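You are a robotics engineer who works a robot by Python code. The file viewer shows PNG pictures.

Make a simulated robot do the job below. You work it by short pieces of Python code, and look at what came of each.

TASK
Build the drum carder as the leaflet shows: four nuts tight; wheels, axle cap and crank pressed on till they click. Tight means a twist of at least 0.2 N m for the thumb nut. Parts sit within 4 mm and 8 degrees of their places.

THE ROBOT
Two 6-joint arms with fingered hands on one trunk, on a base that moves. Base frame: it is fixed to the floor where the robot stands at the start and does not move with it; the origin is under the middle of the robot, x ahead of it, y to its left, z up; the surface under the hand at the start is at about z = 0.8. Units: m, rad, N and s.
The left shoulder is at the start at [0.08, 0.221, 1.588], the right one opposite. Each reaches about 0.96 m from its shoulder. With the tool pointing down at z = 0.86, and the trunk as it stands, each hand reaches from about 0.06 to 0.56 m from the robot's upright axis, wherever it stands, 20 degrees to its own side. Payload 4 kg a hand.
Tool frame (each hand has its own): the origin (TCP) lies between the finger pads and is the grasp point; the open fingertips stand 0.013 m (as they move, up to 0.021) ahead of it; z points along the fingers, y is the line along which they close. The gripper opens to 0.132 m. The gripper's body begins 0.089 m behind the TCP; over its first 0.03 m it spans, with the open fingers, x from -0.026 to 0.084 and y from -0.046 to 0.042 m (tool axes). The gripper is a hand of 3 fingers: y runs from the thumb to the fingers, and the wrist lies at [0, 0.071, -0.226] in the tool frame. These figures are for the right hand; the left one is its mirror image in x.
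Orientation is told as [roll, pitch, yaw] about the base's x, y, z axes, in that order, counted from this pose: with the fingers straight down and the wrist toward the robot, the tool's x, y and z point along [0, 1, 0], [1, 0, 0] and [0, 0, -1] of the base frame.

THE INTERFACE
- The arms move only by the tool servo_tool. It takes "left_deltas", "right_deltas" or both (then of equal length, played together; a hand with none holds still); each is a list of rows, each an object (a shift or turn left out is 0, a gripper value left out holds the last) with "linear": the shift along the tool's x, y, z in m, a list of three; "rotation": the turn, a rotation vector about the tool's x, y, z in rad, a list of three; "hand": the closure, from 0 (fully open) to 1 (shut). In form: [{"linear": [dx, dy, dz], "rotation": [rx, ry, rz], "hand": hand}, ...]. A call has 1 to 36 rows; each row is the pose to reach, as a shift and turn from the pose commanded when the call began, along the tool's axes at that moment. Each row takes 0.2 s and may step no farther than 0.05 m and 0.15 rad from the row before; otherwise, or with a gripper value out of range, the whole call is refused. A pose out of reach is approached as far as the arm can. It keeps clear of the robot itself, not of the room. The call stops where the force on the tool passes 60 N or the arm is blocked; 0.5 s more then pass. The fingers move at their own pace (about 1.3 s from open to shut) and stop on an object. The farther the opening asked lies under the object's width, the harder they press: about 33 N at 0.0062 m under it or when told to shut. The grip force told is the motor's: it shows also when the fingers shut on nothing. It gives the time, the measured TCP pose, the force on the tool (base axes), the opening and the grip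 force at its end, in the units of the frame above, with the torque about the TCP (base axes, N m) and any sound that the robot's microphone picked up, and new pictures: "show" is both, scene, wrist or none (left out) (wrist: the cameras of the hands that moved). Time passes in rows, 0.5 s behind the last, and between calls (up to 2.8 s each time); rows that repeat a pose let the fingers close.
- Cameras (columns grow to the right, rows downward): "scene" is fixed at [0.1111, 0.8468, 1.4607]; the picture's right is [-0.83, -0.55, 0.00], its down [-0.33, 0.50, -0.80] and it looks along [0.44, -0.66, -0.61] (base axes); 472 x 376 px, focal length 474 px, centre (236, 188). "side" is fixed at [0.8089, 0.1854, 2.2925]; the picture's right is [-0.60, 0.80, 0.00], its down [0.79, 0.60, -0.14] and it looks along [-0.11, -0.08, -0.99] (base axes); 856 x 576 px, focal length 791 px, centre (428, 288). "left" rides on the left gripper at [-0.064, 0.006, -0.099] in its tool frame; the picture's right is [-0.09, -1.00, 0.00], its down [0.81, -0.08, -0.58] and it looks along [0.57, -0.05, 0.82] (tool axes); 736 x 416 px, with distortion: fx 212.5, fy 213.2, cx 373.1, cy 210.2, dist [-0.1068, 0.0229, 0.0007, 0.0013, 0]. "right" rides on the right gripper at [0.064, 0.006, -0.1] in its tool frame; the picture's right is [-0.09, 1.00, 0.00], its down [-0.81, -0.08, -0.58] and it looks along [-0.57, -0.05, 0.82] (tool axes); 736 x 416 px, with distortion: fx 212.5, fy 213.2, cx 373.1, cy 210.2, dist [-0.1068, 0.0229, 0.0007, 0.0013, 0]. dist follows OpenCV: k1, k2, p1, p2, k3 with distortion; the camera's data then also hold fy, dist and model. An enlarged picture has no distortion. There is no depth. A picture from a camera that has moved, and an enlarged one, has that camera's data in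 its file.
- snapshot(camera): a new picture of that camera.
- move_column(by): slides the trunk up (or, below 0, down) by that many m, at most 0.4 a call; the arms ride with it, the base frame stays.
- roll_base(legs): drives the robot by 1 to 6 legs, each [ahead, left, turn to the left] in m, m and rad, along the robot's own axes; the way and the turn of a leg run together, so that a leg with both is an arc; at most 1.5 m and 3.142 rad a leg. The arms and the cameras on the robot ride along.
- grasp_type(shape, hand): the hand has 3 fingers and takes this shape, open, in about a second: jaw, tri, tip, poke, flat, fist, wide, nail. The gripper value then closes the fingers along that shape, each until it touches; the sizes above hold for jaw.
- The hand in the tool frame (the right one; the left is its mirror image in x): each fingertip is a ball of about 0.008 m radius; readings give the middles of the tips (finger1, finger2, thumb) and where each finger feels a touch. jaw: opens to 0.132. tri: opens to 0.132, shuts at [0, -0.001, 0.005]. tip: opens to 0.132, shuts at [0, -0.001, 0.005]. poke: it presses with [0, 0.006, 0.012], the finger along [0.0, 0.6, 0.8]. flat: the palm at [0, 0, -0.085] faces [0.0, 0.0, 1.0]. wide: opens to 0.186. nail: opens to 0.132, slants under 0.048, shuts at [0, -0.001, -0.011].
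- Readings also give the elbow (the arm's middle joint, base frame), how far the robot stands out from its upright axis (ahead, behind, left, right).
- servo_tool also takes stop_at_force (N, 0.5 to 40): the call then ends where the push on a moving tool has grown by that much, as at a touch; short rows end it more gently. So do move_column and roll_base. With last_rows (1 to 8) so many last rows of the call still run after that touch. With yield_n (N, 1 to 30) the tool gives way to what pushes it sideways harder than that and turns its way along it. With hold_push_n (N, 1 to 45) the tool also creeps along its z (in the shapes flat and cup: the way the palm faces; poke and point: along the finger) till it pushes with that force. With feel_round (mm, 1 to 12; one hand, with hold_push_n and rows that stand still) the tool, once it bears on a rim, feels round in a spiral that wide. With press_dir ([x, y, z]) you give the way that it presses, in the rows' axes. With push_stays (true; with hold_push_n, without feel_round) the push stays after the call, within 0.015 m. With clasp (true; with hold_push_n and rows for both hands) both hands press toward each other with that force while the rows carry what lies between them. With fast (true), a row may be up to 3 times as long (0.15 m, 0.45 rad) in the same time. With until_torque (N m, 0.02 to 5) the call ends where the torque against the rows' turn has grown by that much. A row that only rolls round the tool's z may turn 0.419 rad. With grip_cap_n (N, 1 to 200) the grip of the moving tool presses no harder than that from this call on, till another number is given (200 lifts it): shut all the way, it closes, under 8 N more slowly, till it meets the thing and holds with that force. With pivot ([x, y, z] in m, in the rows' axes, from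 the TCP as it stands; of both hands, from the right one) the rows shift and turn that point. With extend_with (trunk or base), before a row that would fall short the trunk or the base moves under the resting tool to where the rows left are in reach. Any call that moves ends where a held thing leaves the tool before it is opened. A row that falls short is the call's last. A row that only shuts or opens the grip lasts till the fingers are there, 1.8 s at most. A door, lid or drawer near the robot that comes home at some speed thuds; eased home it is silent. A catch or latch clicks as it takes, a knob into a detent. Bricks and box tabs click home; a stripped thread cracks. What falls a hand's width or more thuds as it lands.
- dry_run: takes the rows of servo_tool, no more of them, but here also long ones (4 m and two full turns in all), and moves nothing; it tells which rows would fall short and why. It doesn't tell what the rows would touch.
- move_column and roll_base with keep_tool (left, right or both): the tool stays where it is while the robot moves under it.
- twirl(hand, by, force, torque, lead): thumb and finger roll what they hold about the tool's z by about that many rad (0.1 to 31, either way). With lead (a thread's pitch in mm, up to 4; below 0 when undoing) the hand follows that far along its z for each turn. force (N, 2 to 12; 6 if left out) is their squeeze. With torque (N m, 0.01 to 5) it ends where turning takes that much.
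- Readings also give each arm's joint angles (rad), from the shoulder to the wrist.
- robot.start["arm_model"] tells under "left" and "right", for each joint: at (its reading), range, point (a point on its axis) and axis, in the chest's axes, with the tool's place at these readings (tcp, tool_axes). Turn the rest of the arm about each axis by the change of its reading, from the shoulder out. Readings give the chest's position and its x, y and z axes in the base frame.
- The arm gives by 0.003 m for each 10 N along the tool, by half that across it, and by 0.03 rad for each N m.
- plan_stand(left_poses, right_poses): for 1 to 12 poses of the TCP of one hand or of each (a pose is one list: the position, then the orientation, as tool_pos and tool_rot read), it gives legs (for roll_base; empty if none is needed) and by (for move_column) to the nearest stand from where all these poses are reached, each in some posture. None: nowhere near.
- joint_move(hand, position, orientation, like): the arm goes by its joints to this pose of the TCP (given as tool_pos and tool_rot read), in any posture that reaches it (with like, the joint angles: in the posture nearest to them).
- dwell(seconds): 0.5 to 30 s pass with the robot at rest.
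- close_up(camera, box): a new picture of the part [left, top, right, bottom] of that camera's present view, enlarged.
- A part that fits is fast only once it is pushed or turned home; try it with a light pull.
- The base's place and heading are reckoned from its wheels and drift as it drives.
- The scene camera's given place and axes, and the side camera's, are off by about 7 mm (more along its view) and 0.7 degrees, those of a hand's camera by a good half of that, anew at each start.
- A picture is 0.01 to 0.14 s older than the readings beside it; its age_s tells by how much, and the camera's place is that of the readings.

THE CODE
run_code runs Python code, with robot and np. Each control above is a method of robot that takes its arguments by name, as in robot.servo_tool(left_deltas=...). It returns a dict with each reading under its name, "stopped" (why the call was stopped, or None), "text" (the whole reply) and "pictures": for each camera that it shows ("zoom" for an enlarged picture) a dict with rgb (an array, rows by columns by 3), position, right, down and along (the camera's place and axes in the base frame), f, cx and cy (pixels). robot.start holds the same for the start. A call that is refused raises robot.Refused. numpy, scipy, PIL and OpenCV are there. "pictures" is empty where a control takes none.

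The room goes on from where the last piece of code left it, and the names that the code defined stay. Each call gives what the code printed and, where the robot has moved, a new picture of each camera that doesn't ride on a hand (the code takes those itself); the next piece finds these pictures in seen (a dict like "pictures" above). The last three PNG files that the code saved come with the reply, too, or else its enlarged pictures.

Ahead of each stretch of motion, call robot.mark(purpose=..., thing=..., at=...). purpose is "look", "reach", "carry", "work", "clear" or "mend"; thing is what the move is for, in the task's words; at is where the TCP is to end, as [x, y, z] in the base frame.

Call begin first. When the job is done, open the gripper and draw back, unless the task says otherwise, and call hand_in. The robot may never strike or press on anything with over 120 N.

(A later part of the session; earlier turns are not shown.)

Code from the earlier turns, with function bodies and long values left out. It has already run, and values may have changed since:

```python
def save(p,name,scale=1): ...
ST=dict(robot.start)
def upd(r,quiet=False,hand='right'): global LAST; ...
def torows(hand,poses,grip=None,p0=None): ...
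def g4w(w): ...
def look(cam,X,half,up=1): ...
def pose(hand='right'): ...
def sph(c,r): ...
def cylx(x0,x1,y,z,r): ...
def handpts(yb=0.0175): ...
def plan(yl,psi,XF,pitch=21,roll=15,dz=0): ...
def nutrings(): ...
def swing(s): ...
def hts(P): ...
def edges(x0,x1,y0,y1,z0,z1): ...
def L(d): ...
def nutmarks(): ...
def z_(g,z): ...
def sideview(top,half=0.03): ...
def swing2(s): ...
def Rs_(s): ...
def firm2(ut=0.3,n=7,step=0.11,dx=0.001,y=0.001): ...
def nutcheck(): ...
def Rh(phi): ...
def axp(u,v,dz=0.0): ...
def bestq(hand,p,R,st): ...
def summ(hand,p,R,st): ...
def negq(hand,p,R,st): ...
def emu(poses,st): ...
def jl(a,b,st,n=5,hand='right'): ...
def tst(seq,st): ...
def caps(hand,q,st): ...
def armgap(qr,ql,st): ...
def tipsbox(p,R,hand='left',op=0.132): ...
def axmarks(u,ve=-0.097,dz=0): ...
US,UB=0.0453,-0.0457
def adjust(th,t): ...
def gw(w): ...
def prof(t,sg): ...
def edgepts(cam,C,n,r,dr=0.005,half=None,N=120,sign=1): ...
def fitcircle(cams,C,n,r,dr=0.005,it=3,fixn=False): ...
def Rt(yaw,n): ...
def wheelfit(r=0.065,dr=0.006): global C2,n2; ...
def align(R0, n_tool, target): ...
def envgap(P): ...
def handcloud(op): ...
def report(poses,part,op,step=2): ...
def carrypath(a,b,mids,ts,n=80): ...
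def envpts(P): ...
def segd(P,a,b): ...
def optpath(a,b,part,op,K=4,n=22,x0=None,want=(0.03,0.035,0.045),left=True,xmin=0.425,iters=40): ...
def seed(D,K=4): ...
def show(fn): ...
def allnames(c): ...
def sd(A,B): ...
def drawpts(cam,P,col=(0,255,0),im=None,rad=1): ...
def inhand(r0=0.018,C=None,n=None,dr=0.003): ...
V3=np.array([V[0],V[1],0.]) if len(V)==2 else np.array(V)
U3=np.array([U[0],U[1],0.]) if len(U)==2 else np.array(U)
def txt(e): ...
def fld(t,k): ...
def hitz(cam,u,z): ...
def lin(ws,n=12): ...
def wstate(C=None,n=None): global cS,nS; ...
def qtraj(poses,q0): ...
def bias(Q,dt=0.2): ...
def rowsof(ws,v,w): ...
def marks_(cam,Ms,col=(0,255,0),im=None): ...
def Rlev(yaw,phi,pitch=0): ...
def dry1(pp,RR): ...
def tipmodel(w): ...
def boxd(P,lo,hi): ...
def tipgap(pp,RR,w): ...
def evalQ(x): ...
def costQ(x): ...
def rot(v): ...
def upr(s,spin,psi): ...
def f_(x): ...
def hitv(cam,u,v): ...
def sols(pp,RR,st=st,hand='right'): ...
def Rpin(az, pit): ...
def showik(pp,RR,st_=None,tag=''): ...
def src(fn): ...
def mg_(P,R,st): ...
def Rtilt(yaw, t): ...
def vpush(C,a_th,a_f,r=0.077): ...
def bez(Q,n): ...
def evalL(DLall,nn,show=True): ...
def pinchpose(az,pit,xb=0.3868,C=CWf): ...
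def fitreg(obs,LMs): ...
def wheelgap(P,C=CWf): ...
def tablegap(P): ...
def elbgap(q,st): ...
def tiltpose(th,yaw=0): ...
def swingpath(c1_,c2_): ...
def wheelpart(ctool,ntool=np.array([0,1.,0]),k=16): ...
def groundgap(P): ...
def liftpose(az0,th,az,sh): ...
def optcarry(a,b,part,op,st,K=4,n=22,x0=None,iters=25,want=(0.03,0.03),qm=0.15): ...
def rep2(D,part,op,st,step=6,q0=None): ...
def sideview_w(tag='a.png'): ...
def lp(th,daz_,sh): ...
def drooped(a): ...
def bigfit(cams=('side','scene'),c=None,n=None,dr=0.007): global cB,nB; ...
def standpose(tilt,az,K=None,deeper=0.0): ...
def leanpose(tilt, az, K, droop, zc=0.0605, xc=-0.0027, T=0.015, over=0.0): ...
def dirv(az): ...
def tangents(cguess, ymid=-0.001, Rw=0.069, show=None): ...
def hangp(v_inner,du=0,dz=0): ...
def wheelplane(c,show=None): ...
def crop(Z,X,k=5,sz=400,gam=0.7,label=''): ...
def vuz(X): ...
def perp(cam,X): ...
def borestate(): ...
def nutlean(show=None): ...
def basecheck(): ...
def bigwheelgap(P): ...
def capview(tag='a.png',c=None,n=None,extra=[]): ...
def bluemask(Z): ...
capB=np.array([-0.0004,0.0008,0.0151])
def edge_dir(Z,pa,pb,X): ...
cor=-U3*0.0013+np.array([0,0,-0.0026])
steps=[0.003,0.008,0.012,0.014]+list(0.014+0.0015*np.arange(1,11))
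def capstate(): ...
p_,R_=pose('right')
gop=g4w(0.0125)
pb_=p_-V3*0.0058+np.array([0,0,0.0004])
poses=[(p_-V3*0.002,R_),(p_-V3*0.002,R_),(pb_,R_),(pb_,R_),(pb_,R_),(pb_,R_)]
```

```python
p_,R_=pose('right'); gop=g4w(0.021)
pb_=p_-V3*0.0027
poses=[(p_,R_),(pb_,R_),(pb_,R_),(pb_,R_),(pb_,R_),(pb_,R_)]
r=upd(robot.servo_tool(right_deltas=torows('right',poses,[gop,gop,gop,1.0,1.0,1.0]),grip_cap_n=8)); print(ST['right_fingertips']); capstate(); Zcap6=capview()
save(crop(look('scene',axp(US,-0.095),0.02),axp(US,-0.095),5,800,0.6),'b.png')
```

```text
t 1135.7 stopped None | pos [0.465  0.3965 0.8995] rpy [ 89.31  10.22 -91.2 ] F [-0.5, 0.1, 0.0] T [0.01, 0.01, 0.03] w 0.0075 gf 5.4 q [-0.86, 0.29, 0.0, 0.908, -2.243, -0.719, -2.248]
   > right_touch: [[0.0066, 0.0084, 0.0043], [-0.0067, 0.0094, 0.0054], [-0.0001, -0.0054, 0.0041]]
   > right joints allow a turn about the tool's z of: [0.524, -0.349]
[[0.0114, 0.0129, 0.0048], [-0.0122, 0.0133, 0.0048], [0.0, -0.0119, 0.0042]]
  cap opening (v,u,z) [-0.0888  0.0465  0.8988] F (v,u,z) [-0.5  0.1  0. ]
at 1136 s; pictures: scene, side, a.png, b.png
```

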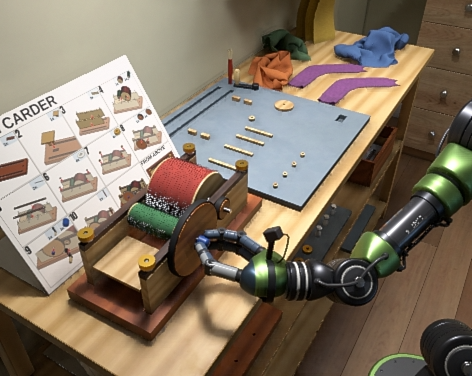

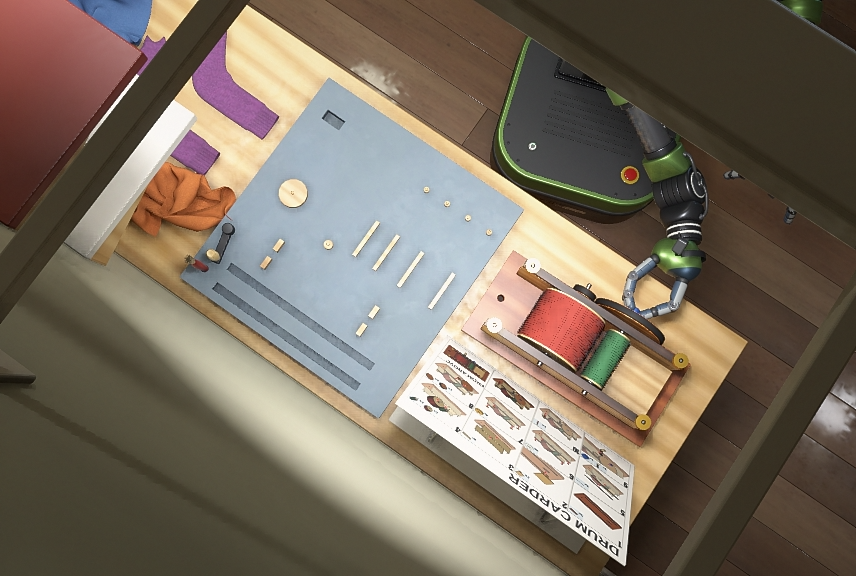

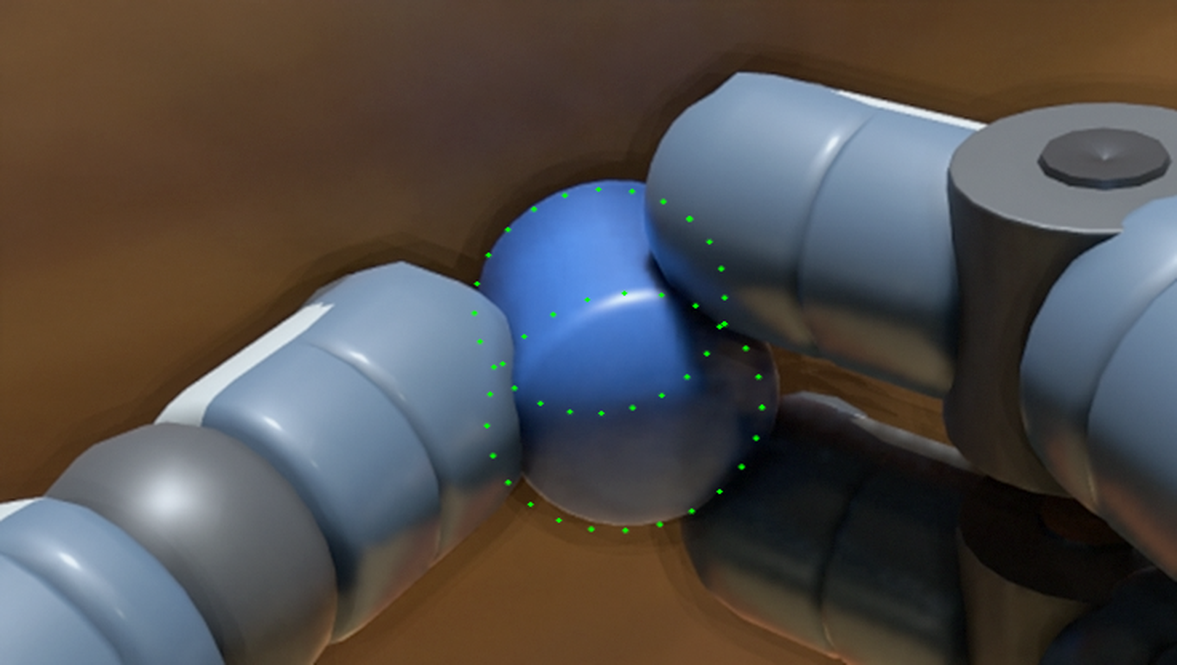

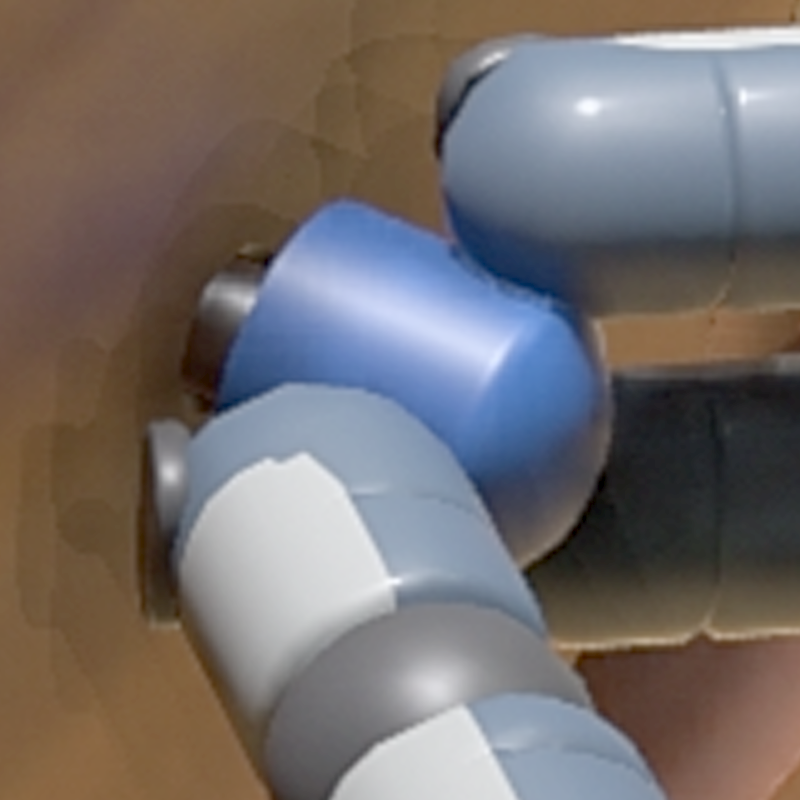

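```python
p_,R_=pose('right')
steps=[0.0,0.0015,0.003,0.004]+list(0.004+0.0007*np.arange(1,14))
poses=[(p_+V3*s,R_) for s in steps]
r=upd(robot.servo_tool(right_deltas=torows('right',poses,1.0),stop_at_force=12,grip_cap_n=12)); print(ST['right_fingertips']); capstate(); Zcap7=capview()
save(crop(look('scene',axp(US,-0.095),0.02),axp(US,-0.095),5,800,0.6),'c.png'); basecheck()
```

```text
t 1140.0 stopped stopped in row 17 (right hand): the force on the tool changed by as much as was asked; the commanded pose now lies on the row's line, as far along as the tool got | pos [0.4712 0.398  0.9005] rpy [ 89.45  10.25 -91.07] F [-5.4, 1.8, 1.8] T [-0.01, 0.01, 0.0] w 0.0085 gf 12.1 q [-0.846, 0.302, 0.0, 0.887, -2.264, -0.714, -2.227]
   > right_touch: [[0.0069, 0.0076, 0.0036], [-0.0086, 0.0073, 0.0033], [-0.0003, -0.005, 0.003]]
   > right joints allow a turn about the tool's z of: [0.524, -0.349]
   > stopped in row 17 (right hand): the force on the tool changed by as much as was asked; the commanded pose now lies on the row's line, as far along as the tool got
[[0.0119, 0.0112, 0.004], [-0.0119, 0.0119, 0.0033], [0.0001, -0.0104, 0.003]]
  cap opening (v,u,z) [-0.0825  0.0476  0.8998] F (v,u,z) [-5.3  2.2  1.8]
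at 1140 s; pictures: scene, side, a.png, c.png, b.png
```

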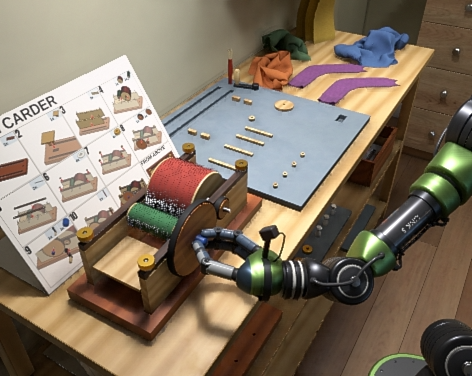

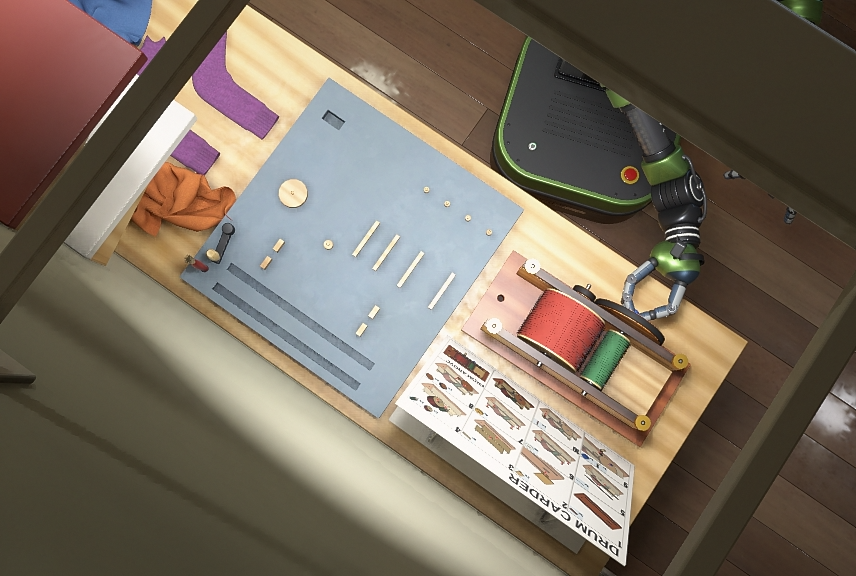

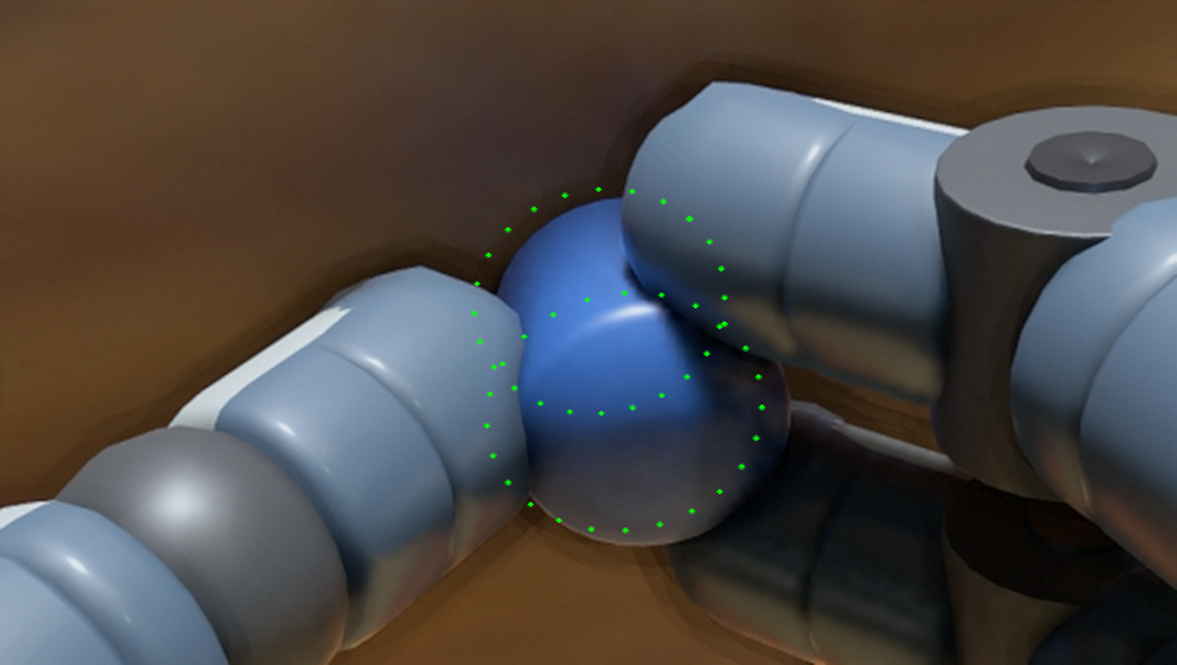

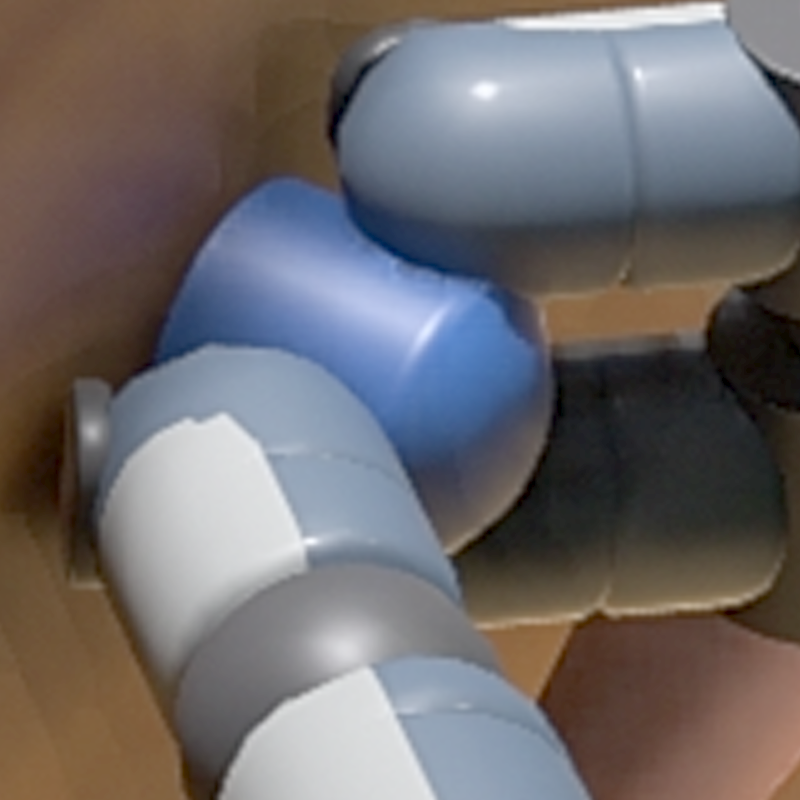

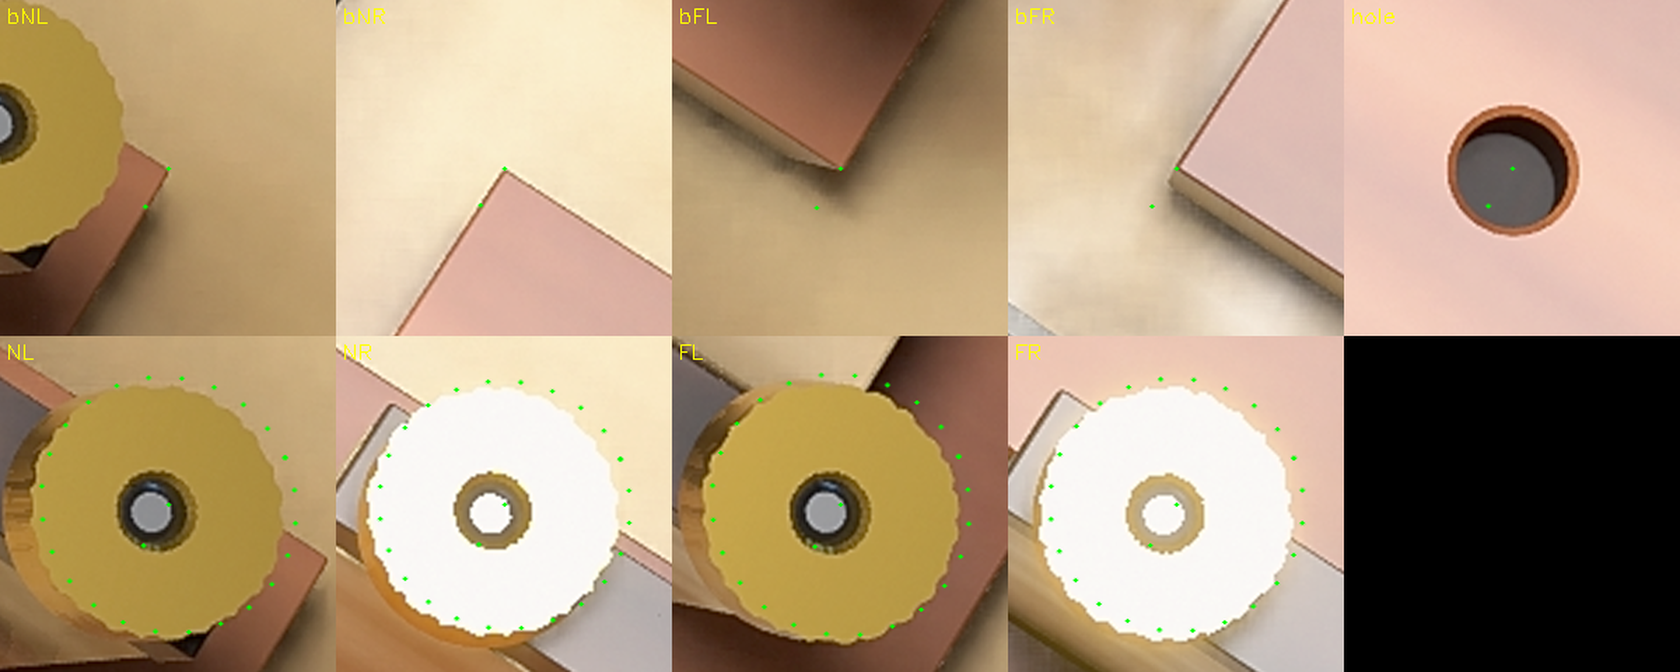

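```python
p_,R_=pose('right'); gop=g4w(0.021)
pb_=p_-V3*0.0098+U3*0.0004+np.array([0,0,0.0004])
poses=[(p_-V3*0.002,R_),(p_-V3*0.002,R_),(p_-V3*0.007,R_),(pb_,R_),(pb_,R_),(pb_,R_),(pb_,R_),(pb_,R_)]
r=upd(robot.servo_tool(right_deltas=torows('right',poses,[1.0,gop,gop,gop,gop,1.0,1.0,1.0]),grip_cap_n=14)); print(ST['right_fingertips']); capstate(); Zcap8=capview()
save(crop(look('scene',axp(US,-0.095),0.02),axp(US,-0.095),5,800,0.6),'b.png')
```

```text
t 1143.3 stopped None | pos [0.4632 0.3953 0.9001] rpy [ 89.33  10.21 -91.16] F [-0.7, 0.9, 0.5] T [0.02, 0.0, 0.0] w 0.0067 gf 9.8 q [-0.864, 0.286, 0.0, 0.913, -2.238, -0.719, -2.253]
   > right_touch: [[0.0065, 0.0058, 0.0071], [-0.0065, 0.0089, 0.006], [-0.0009, -0.0051, 0.0058]]
   > right joints allow a turn about the tool's z of: [0.524, -0.349]
[[0.012, 0.0084, 0.0055], [-0.0123, 0.0111, 0.005], [-0.0006, -0.0124, 0.0039]]
  cap opening (v,u,z) [-0.0907  0.0455  0.8994] F (v,u,z) [-0.6  0.9  0.5]
at 1143 s; pictures: scene, side, a.png, b.png
```

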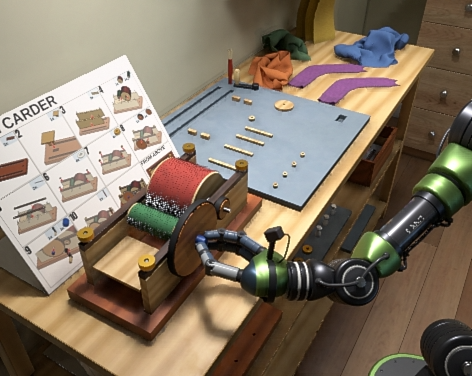

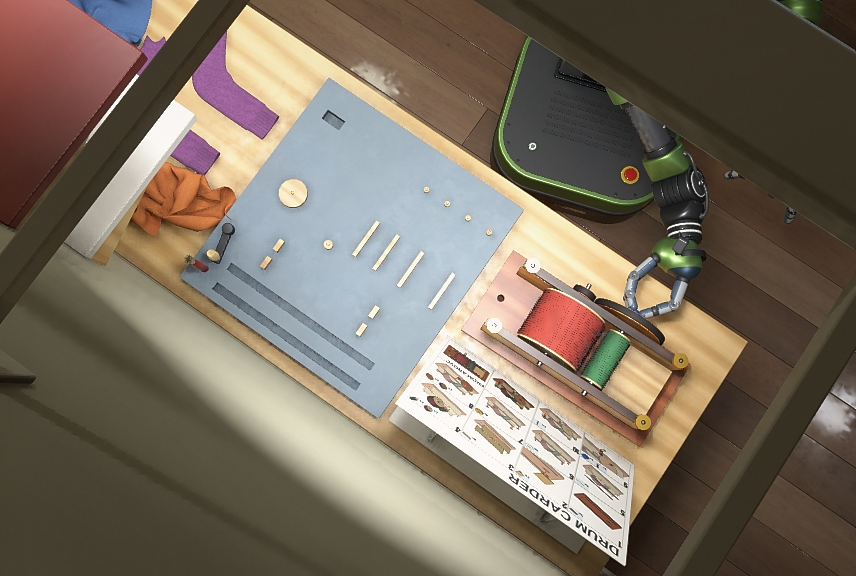

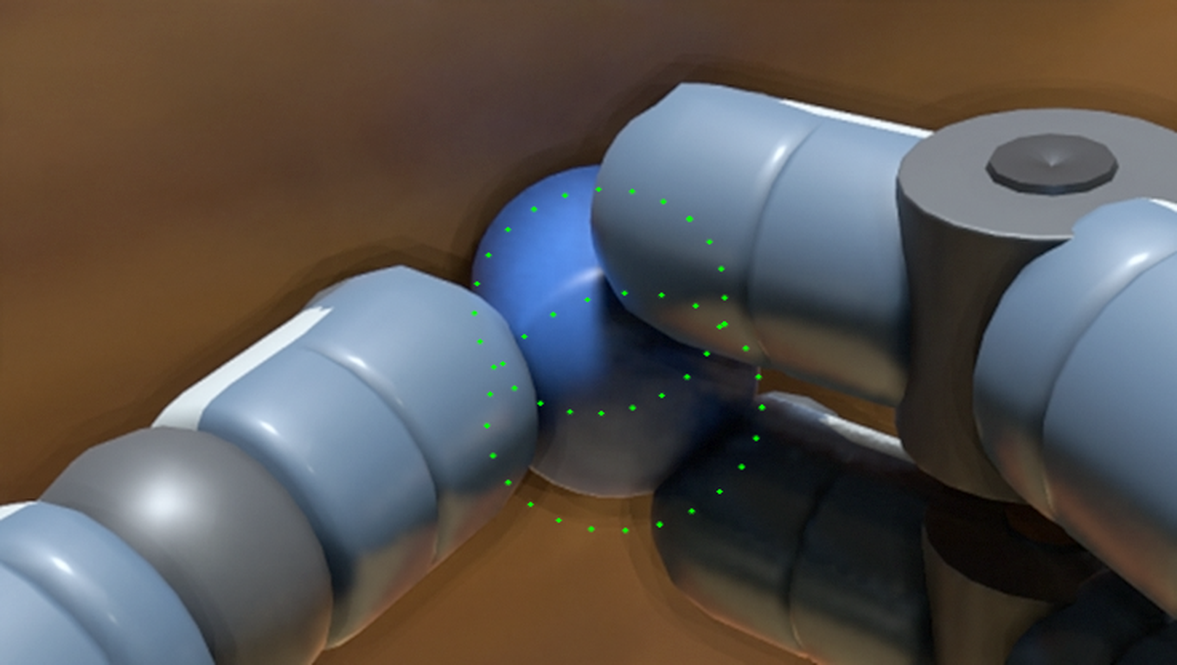

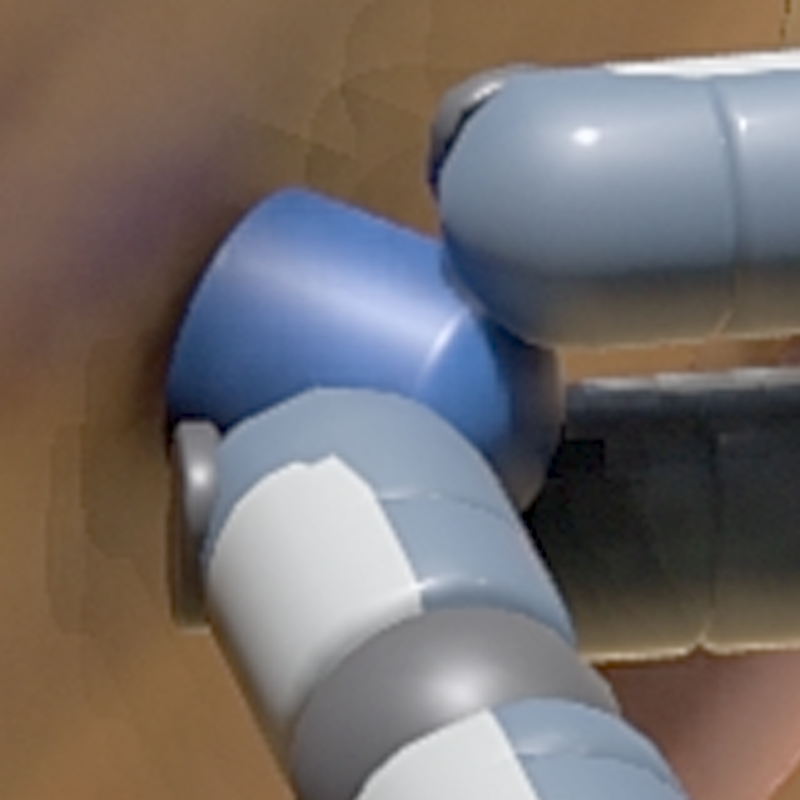

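```python
p_,R_=pose('right')
steps=[0.0]+list(0.0008*np.arange(1,15))
poses=[(p_+V3*s,R_) for s in steps]
r=upd(robot.servo_tool(right_deltas=torows('right',poses,1.0),stop_at_force=17,grip_cap_n=20)); print(ST['right_fingertips']); capstate(); Zcap9=capview()
save(crop(look('scene',axp(US,-0.095),0.02),axp(US,-0.095),5,800,0.6),'c.png'); basecheck()
```

```text
t 1146.7 stopped None | pos [0.4665 0.3951 0.9002] rpy [ 89.59   9.76 -91.14] F [-14.5, -0.5, 2.1] T [-0.03, 0.0, -0.07] w 0.0073 gf 19.7 q [-0.852, 0.297, 0.0, 0.894, -2.257, -0.714, -2.239]
   > right_touch: [[0.007, 0.0056, 0.009], [-0.0085, 0.0077, 0.0066], [-0.0006, -0.0057, 0.0054]]
   > right joints allow a turn about the tool's z of: [0.524, -0.349]
   > heard: pop
[[0.0123, 0.0089, 0.0037], [-0.0119, 0.0098, 0.005], [0.0, -0.0096, 0.0019]]
  cap opening (v,u,z) [-0.0875  0.045   0.8996] F (v,u,z) [-14.5   0.5   2.1]
at 1147 s; pictures: scene, side, a.png, c.png, b.png
```

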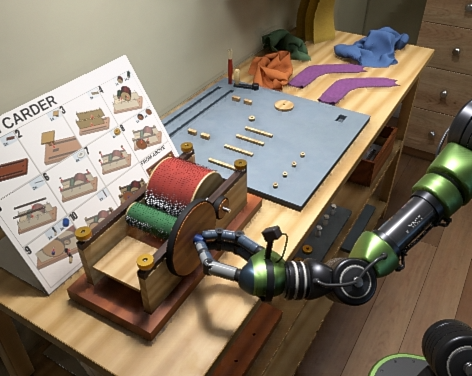

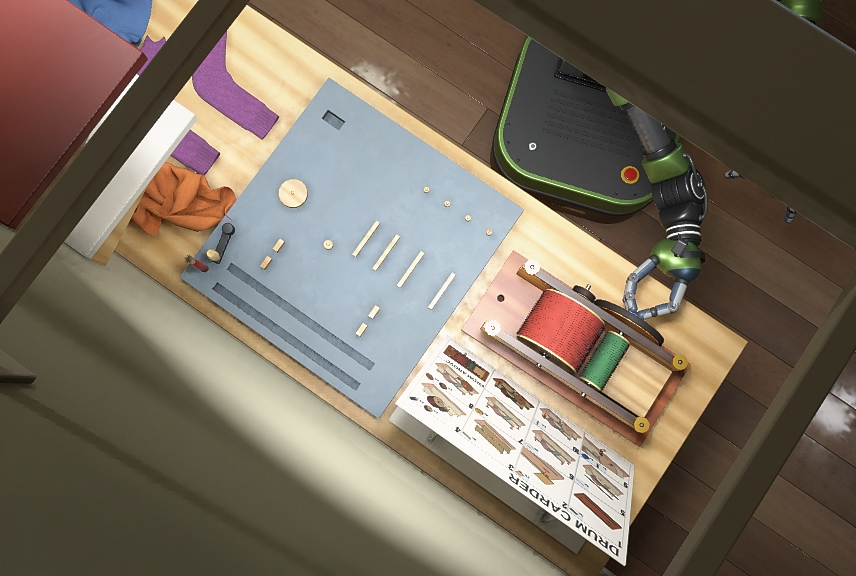

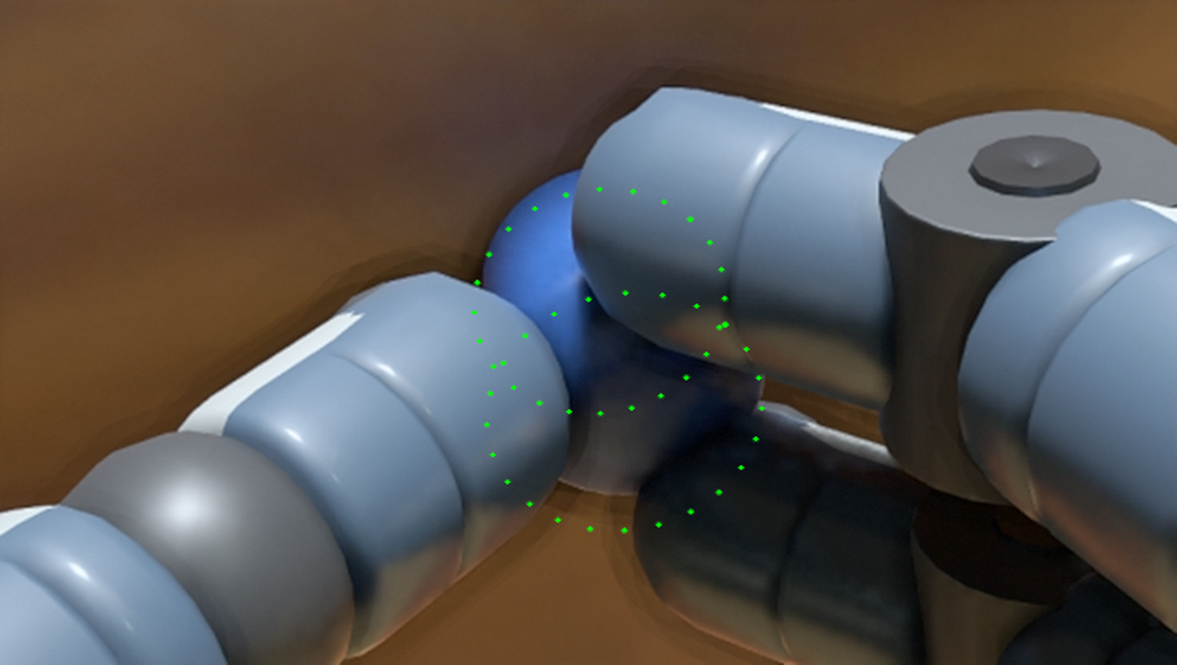

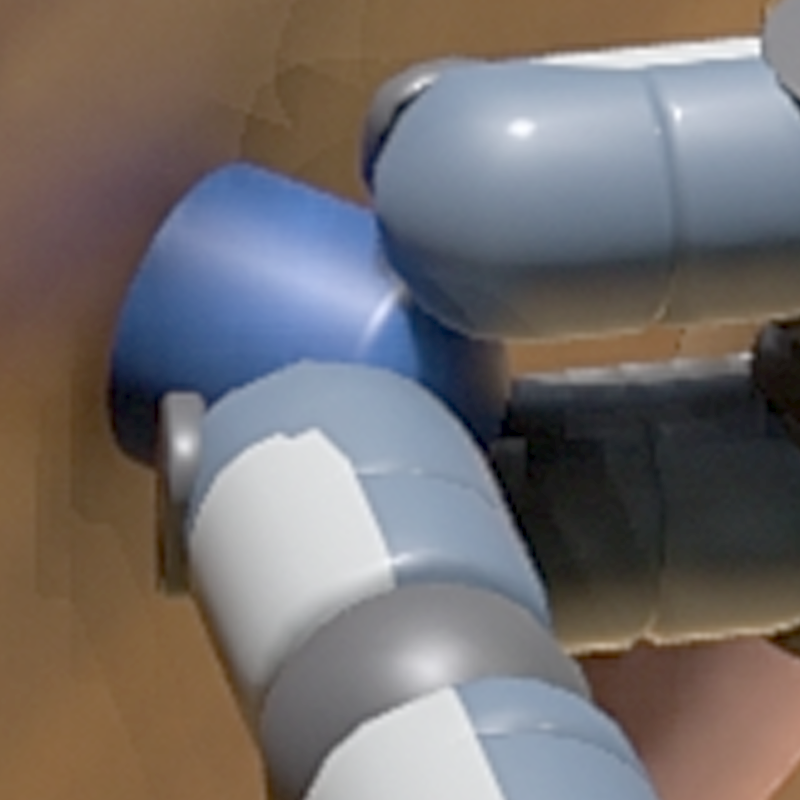

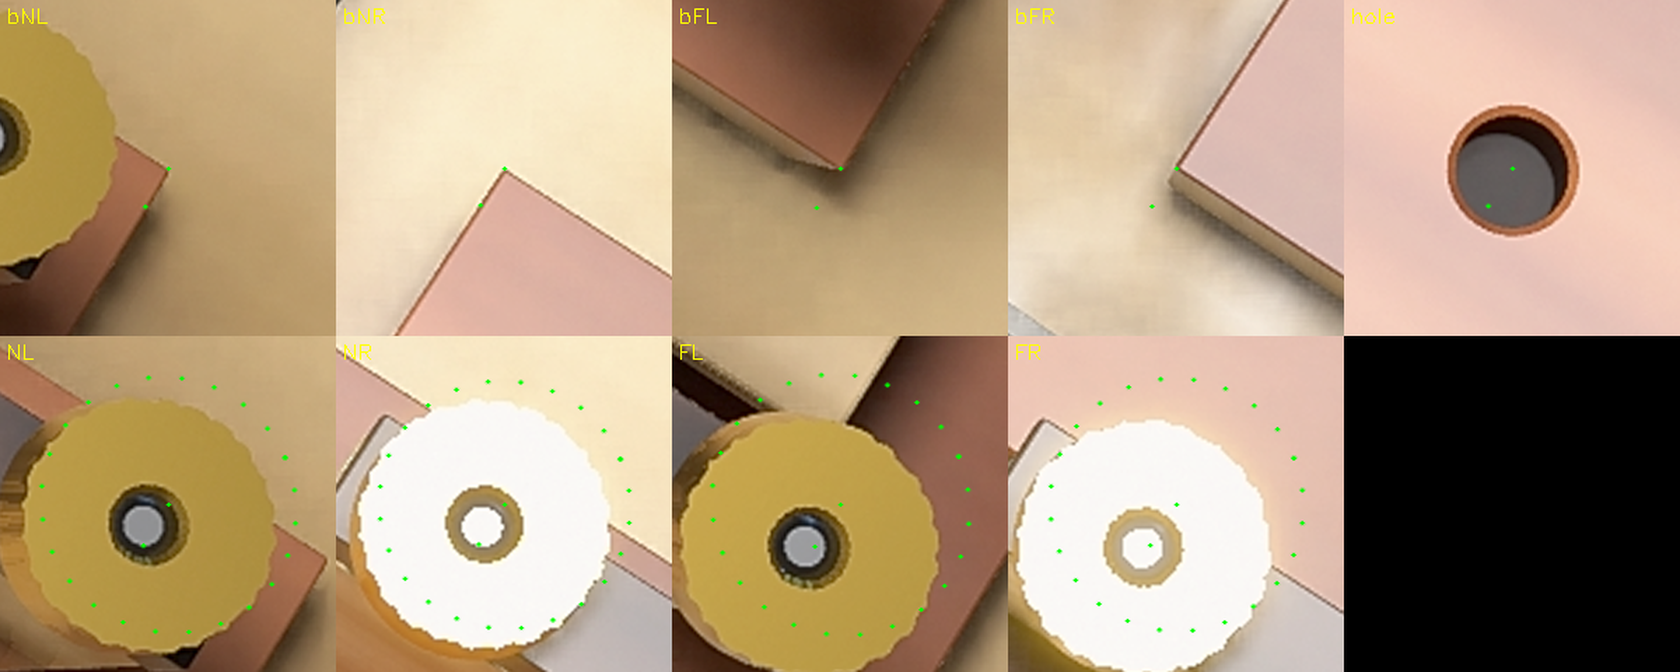

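```python
p_,R_=pose('right'); gop=g4w(0.021)
ss=[-0.004,-0.008,-0.010,-0.010,-0.008,-0.0062,-0.0062,-0.0062,-0.0062,-0.0062]
gs_=[1.0,1.0,1.0,gop,gop,gop,gop,1.0,1.0,1.0]
poses=[(p_+V3*s,R_) for s in ss]
r=upd(robot.servo_tool(right_deltas=torows('right',poses,gs_),grip_cap_n=8)); print(ST['right_fingertips']); capstate(); ZcapA=capview()
ZA_=crop(look('scene',axp(US,-0.095),0.02),axp(US,-0.095),5,800,0.6); save(ZA_,'c.png'); basecheck()
```

```text
t 1150.5 stopped None | pos [0.4688 0.3967 0.9005] rpy [ 89.39  10.15 -91.14] F [-0.2, 0.5, 0.5] T [0.03, -0.04, 0.0] w 0.0082 gf 8.1 q [-0.853, 0.293, 0.0, 0.901, -2.25, -0.714, -2.243]
   > right_touch: [[0.0054, 0.0092, 0.0039], [-0.0073, 0.0105, 0.004], [0.0005, -0.0042, 0.0044]]
   > right joints allow a turn about the tool's z of: [0.524, -0.349]
[[0.012, 0.0125, 0.0048], [-0.0122, 0.0124, 0.0059], [-0.0006, -0.0125, 0.0044]]
  cap opening (v,u,z) [-0.085   0.0464  0.8998] F (v,u,z) [-0.2  0.5  0.5]
at 1151 s; pictures: scene, side, a.png, c.png, b.png
```

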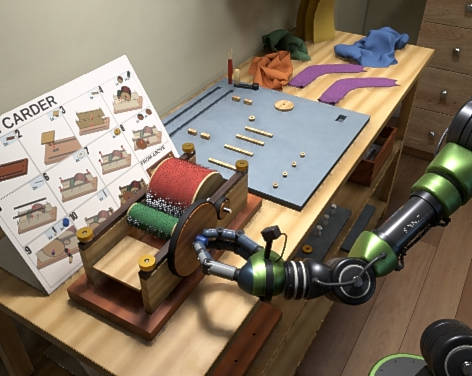

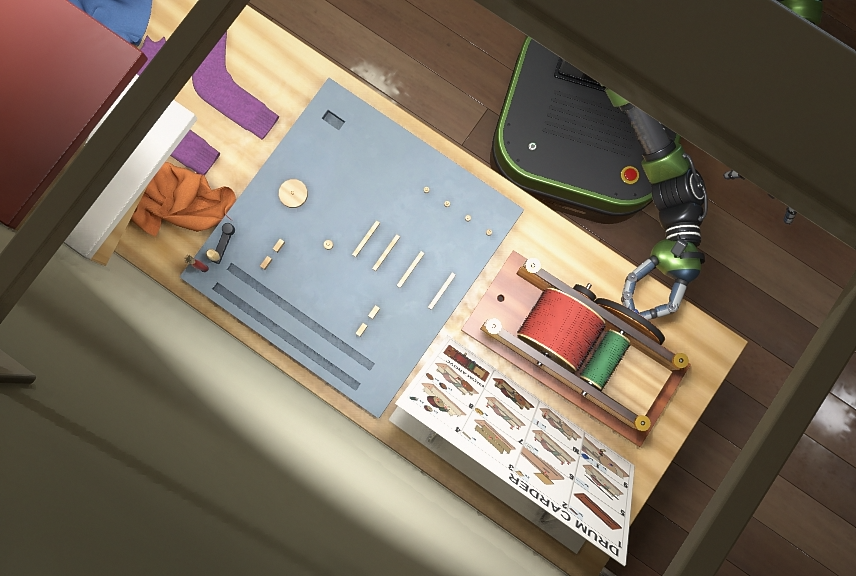

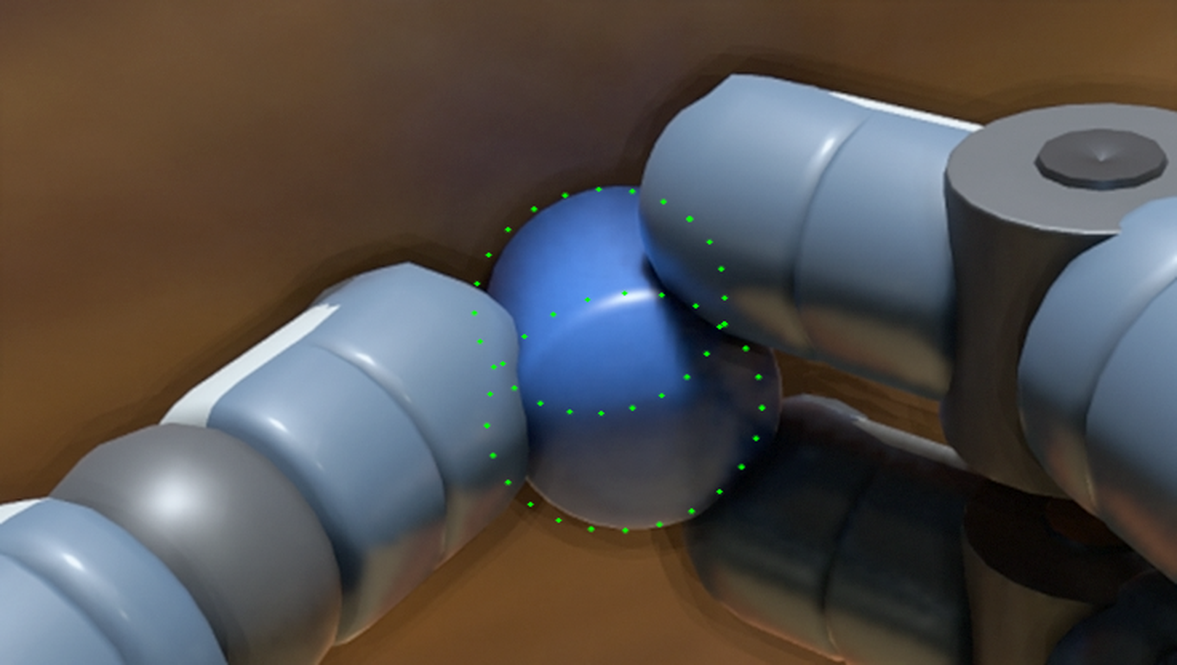

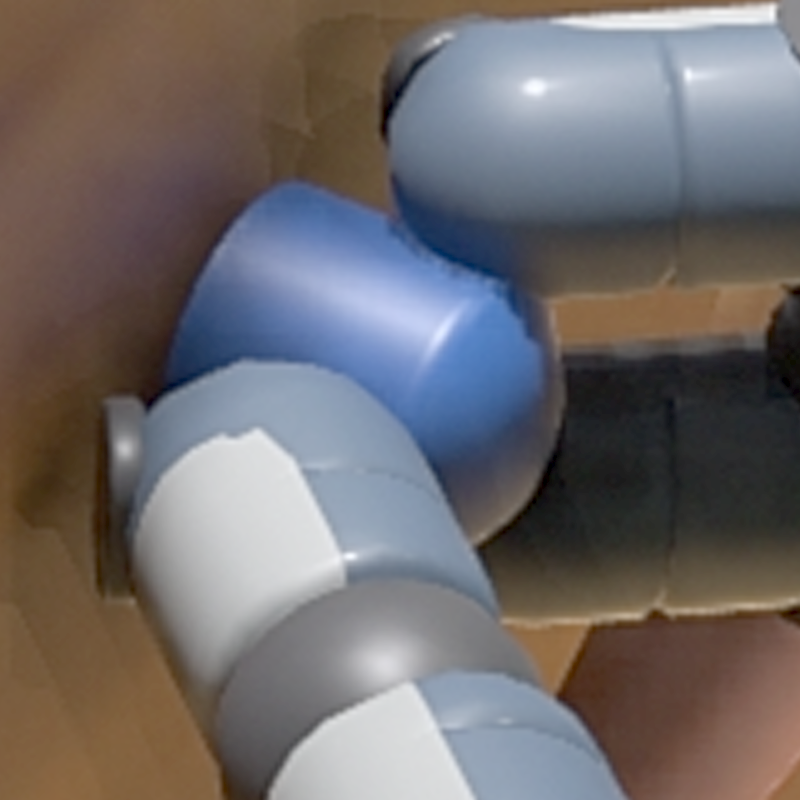

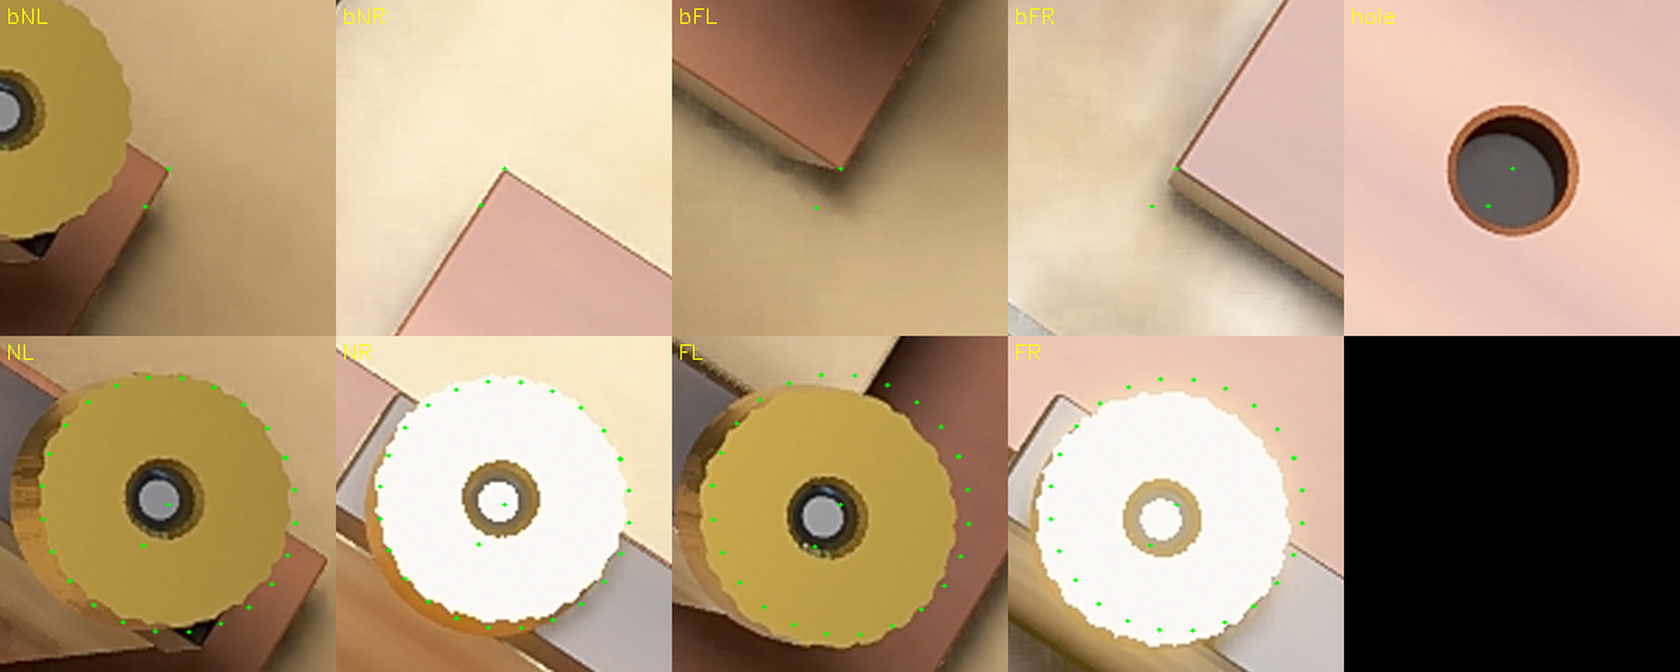

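```python
def wheelv():
    C,N=fitcircle(['scene'],axp(US,-0.0835),-V3,0.065,dr=0.004); print('  wheel outer face (v,u,z)',vuz(C).round(4),'n.u,n.z',np.round([N@U3,N[2]],4))
def drumview(): return crop(look('side',axp(US,0.0),0.075),axp(US,0.0),1.2,700,0.8)
D0_=drumview()
p_,R_=pose('right')
poses=[(p_-V3*s,R_) for s in (0.0015,0.003,0.0045,0.006,0.006,0.006,0.006)]
r=upd(robot.servo_tool(right_deltas=torows('right',poses))); print(ST['right_fingertips']); capstate()
ZB_=crop(look('scene',axp(US,-0.095),0.02),axp(US,-0.095),5,800,0.6); save(np.hstack([ZA_['rgb'],ZB_['rgb']]),'a.png')
D1_=drumview(); save(np.hstack([D0_['rgb'],D1_['rgb']]),'c.png',1.2); basecheck()
```

```text
t 1152.0 stopped None | pos [0.4634 0.3953 0.9005] rpy [ 89.37  10.03 -91.19] F [0.4, 1.2, 0.2] T [-0.03, 0.02, 0.01] w 0.0075 gf 8.6 q [-0.864, 0.284, 0.0, 0.915, -2.236, -0.717, -2.257]
   > right_touch: [[0.0058, 0.0084, 0.0036], [-0.0074, 0.0102, 0.0043], [-0.0001, -0.005, 0.0038]]
   > right joints allow a turn about the tool's z of: [0.524, -0.349]
[[0.012, 0.0125, 0.0048], [-0.0122, 0.0124, 0.0059], [-0.0006, -0.0125, 0.0044]]
  cap opening (v,u,z) [-0.0905  0.0454  0.8998] F (v,u,z) [0.5 1.2 0.2]
at 1152 s; pictures: scene, side, a.png, c.png, b.png
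```

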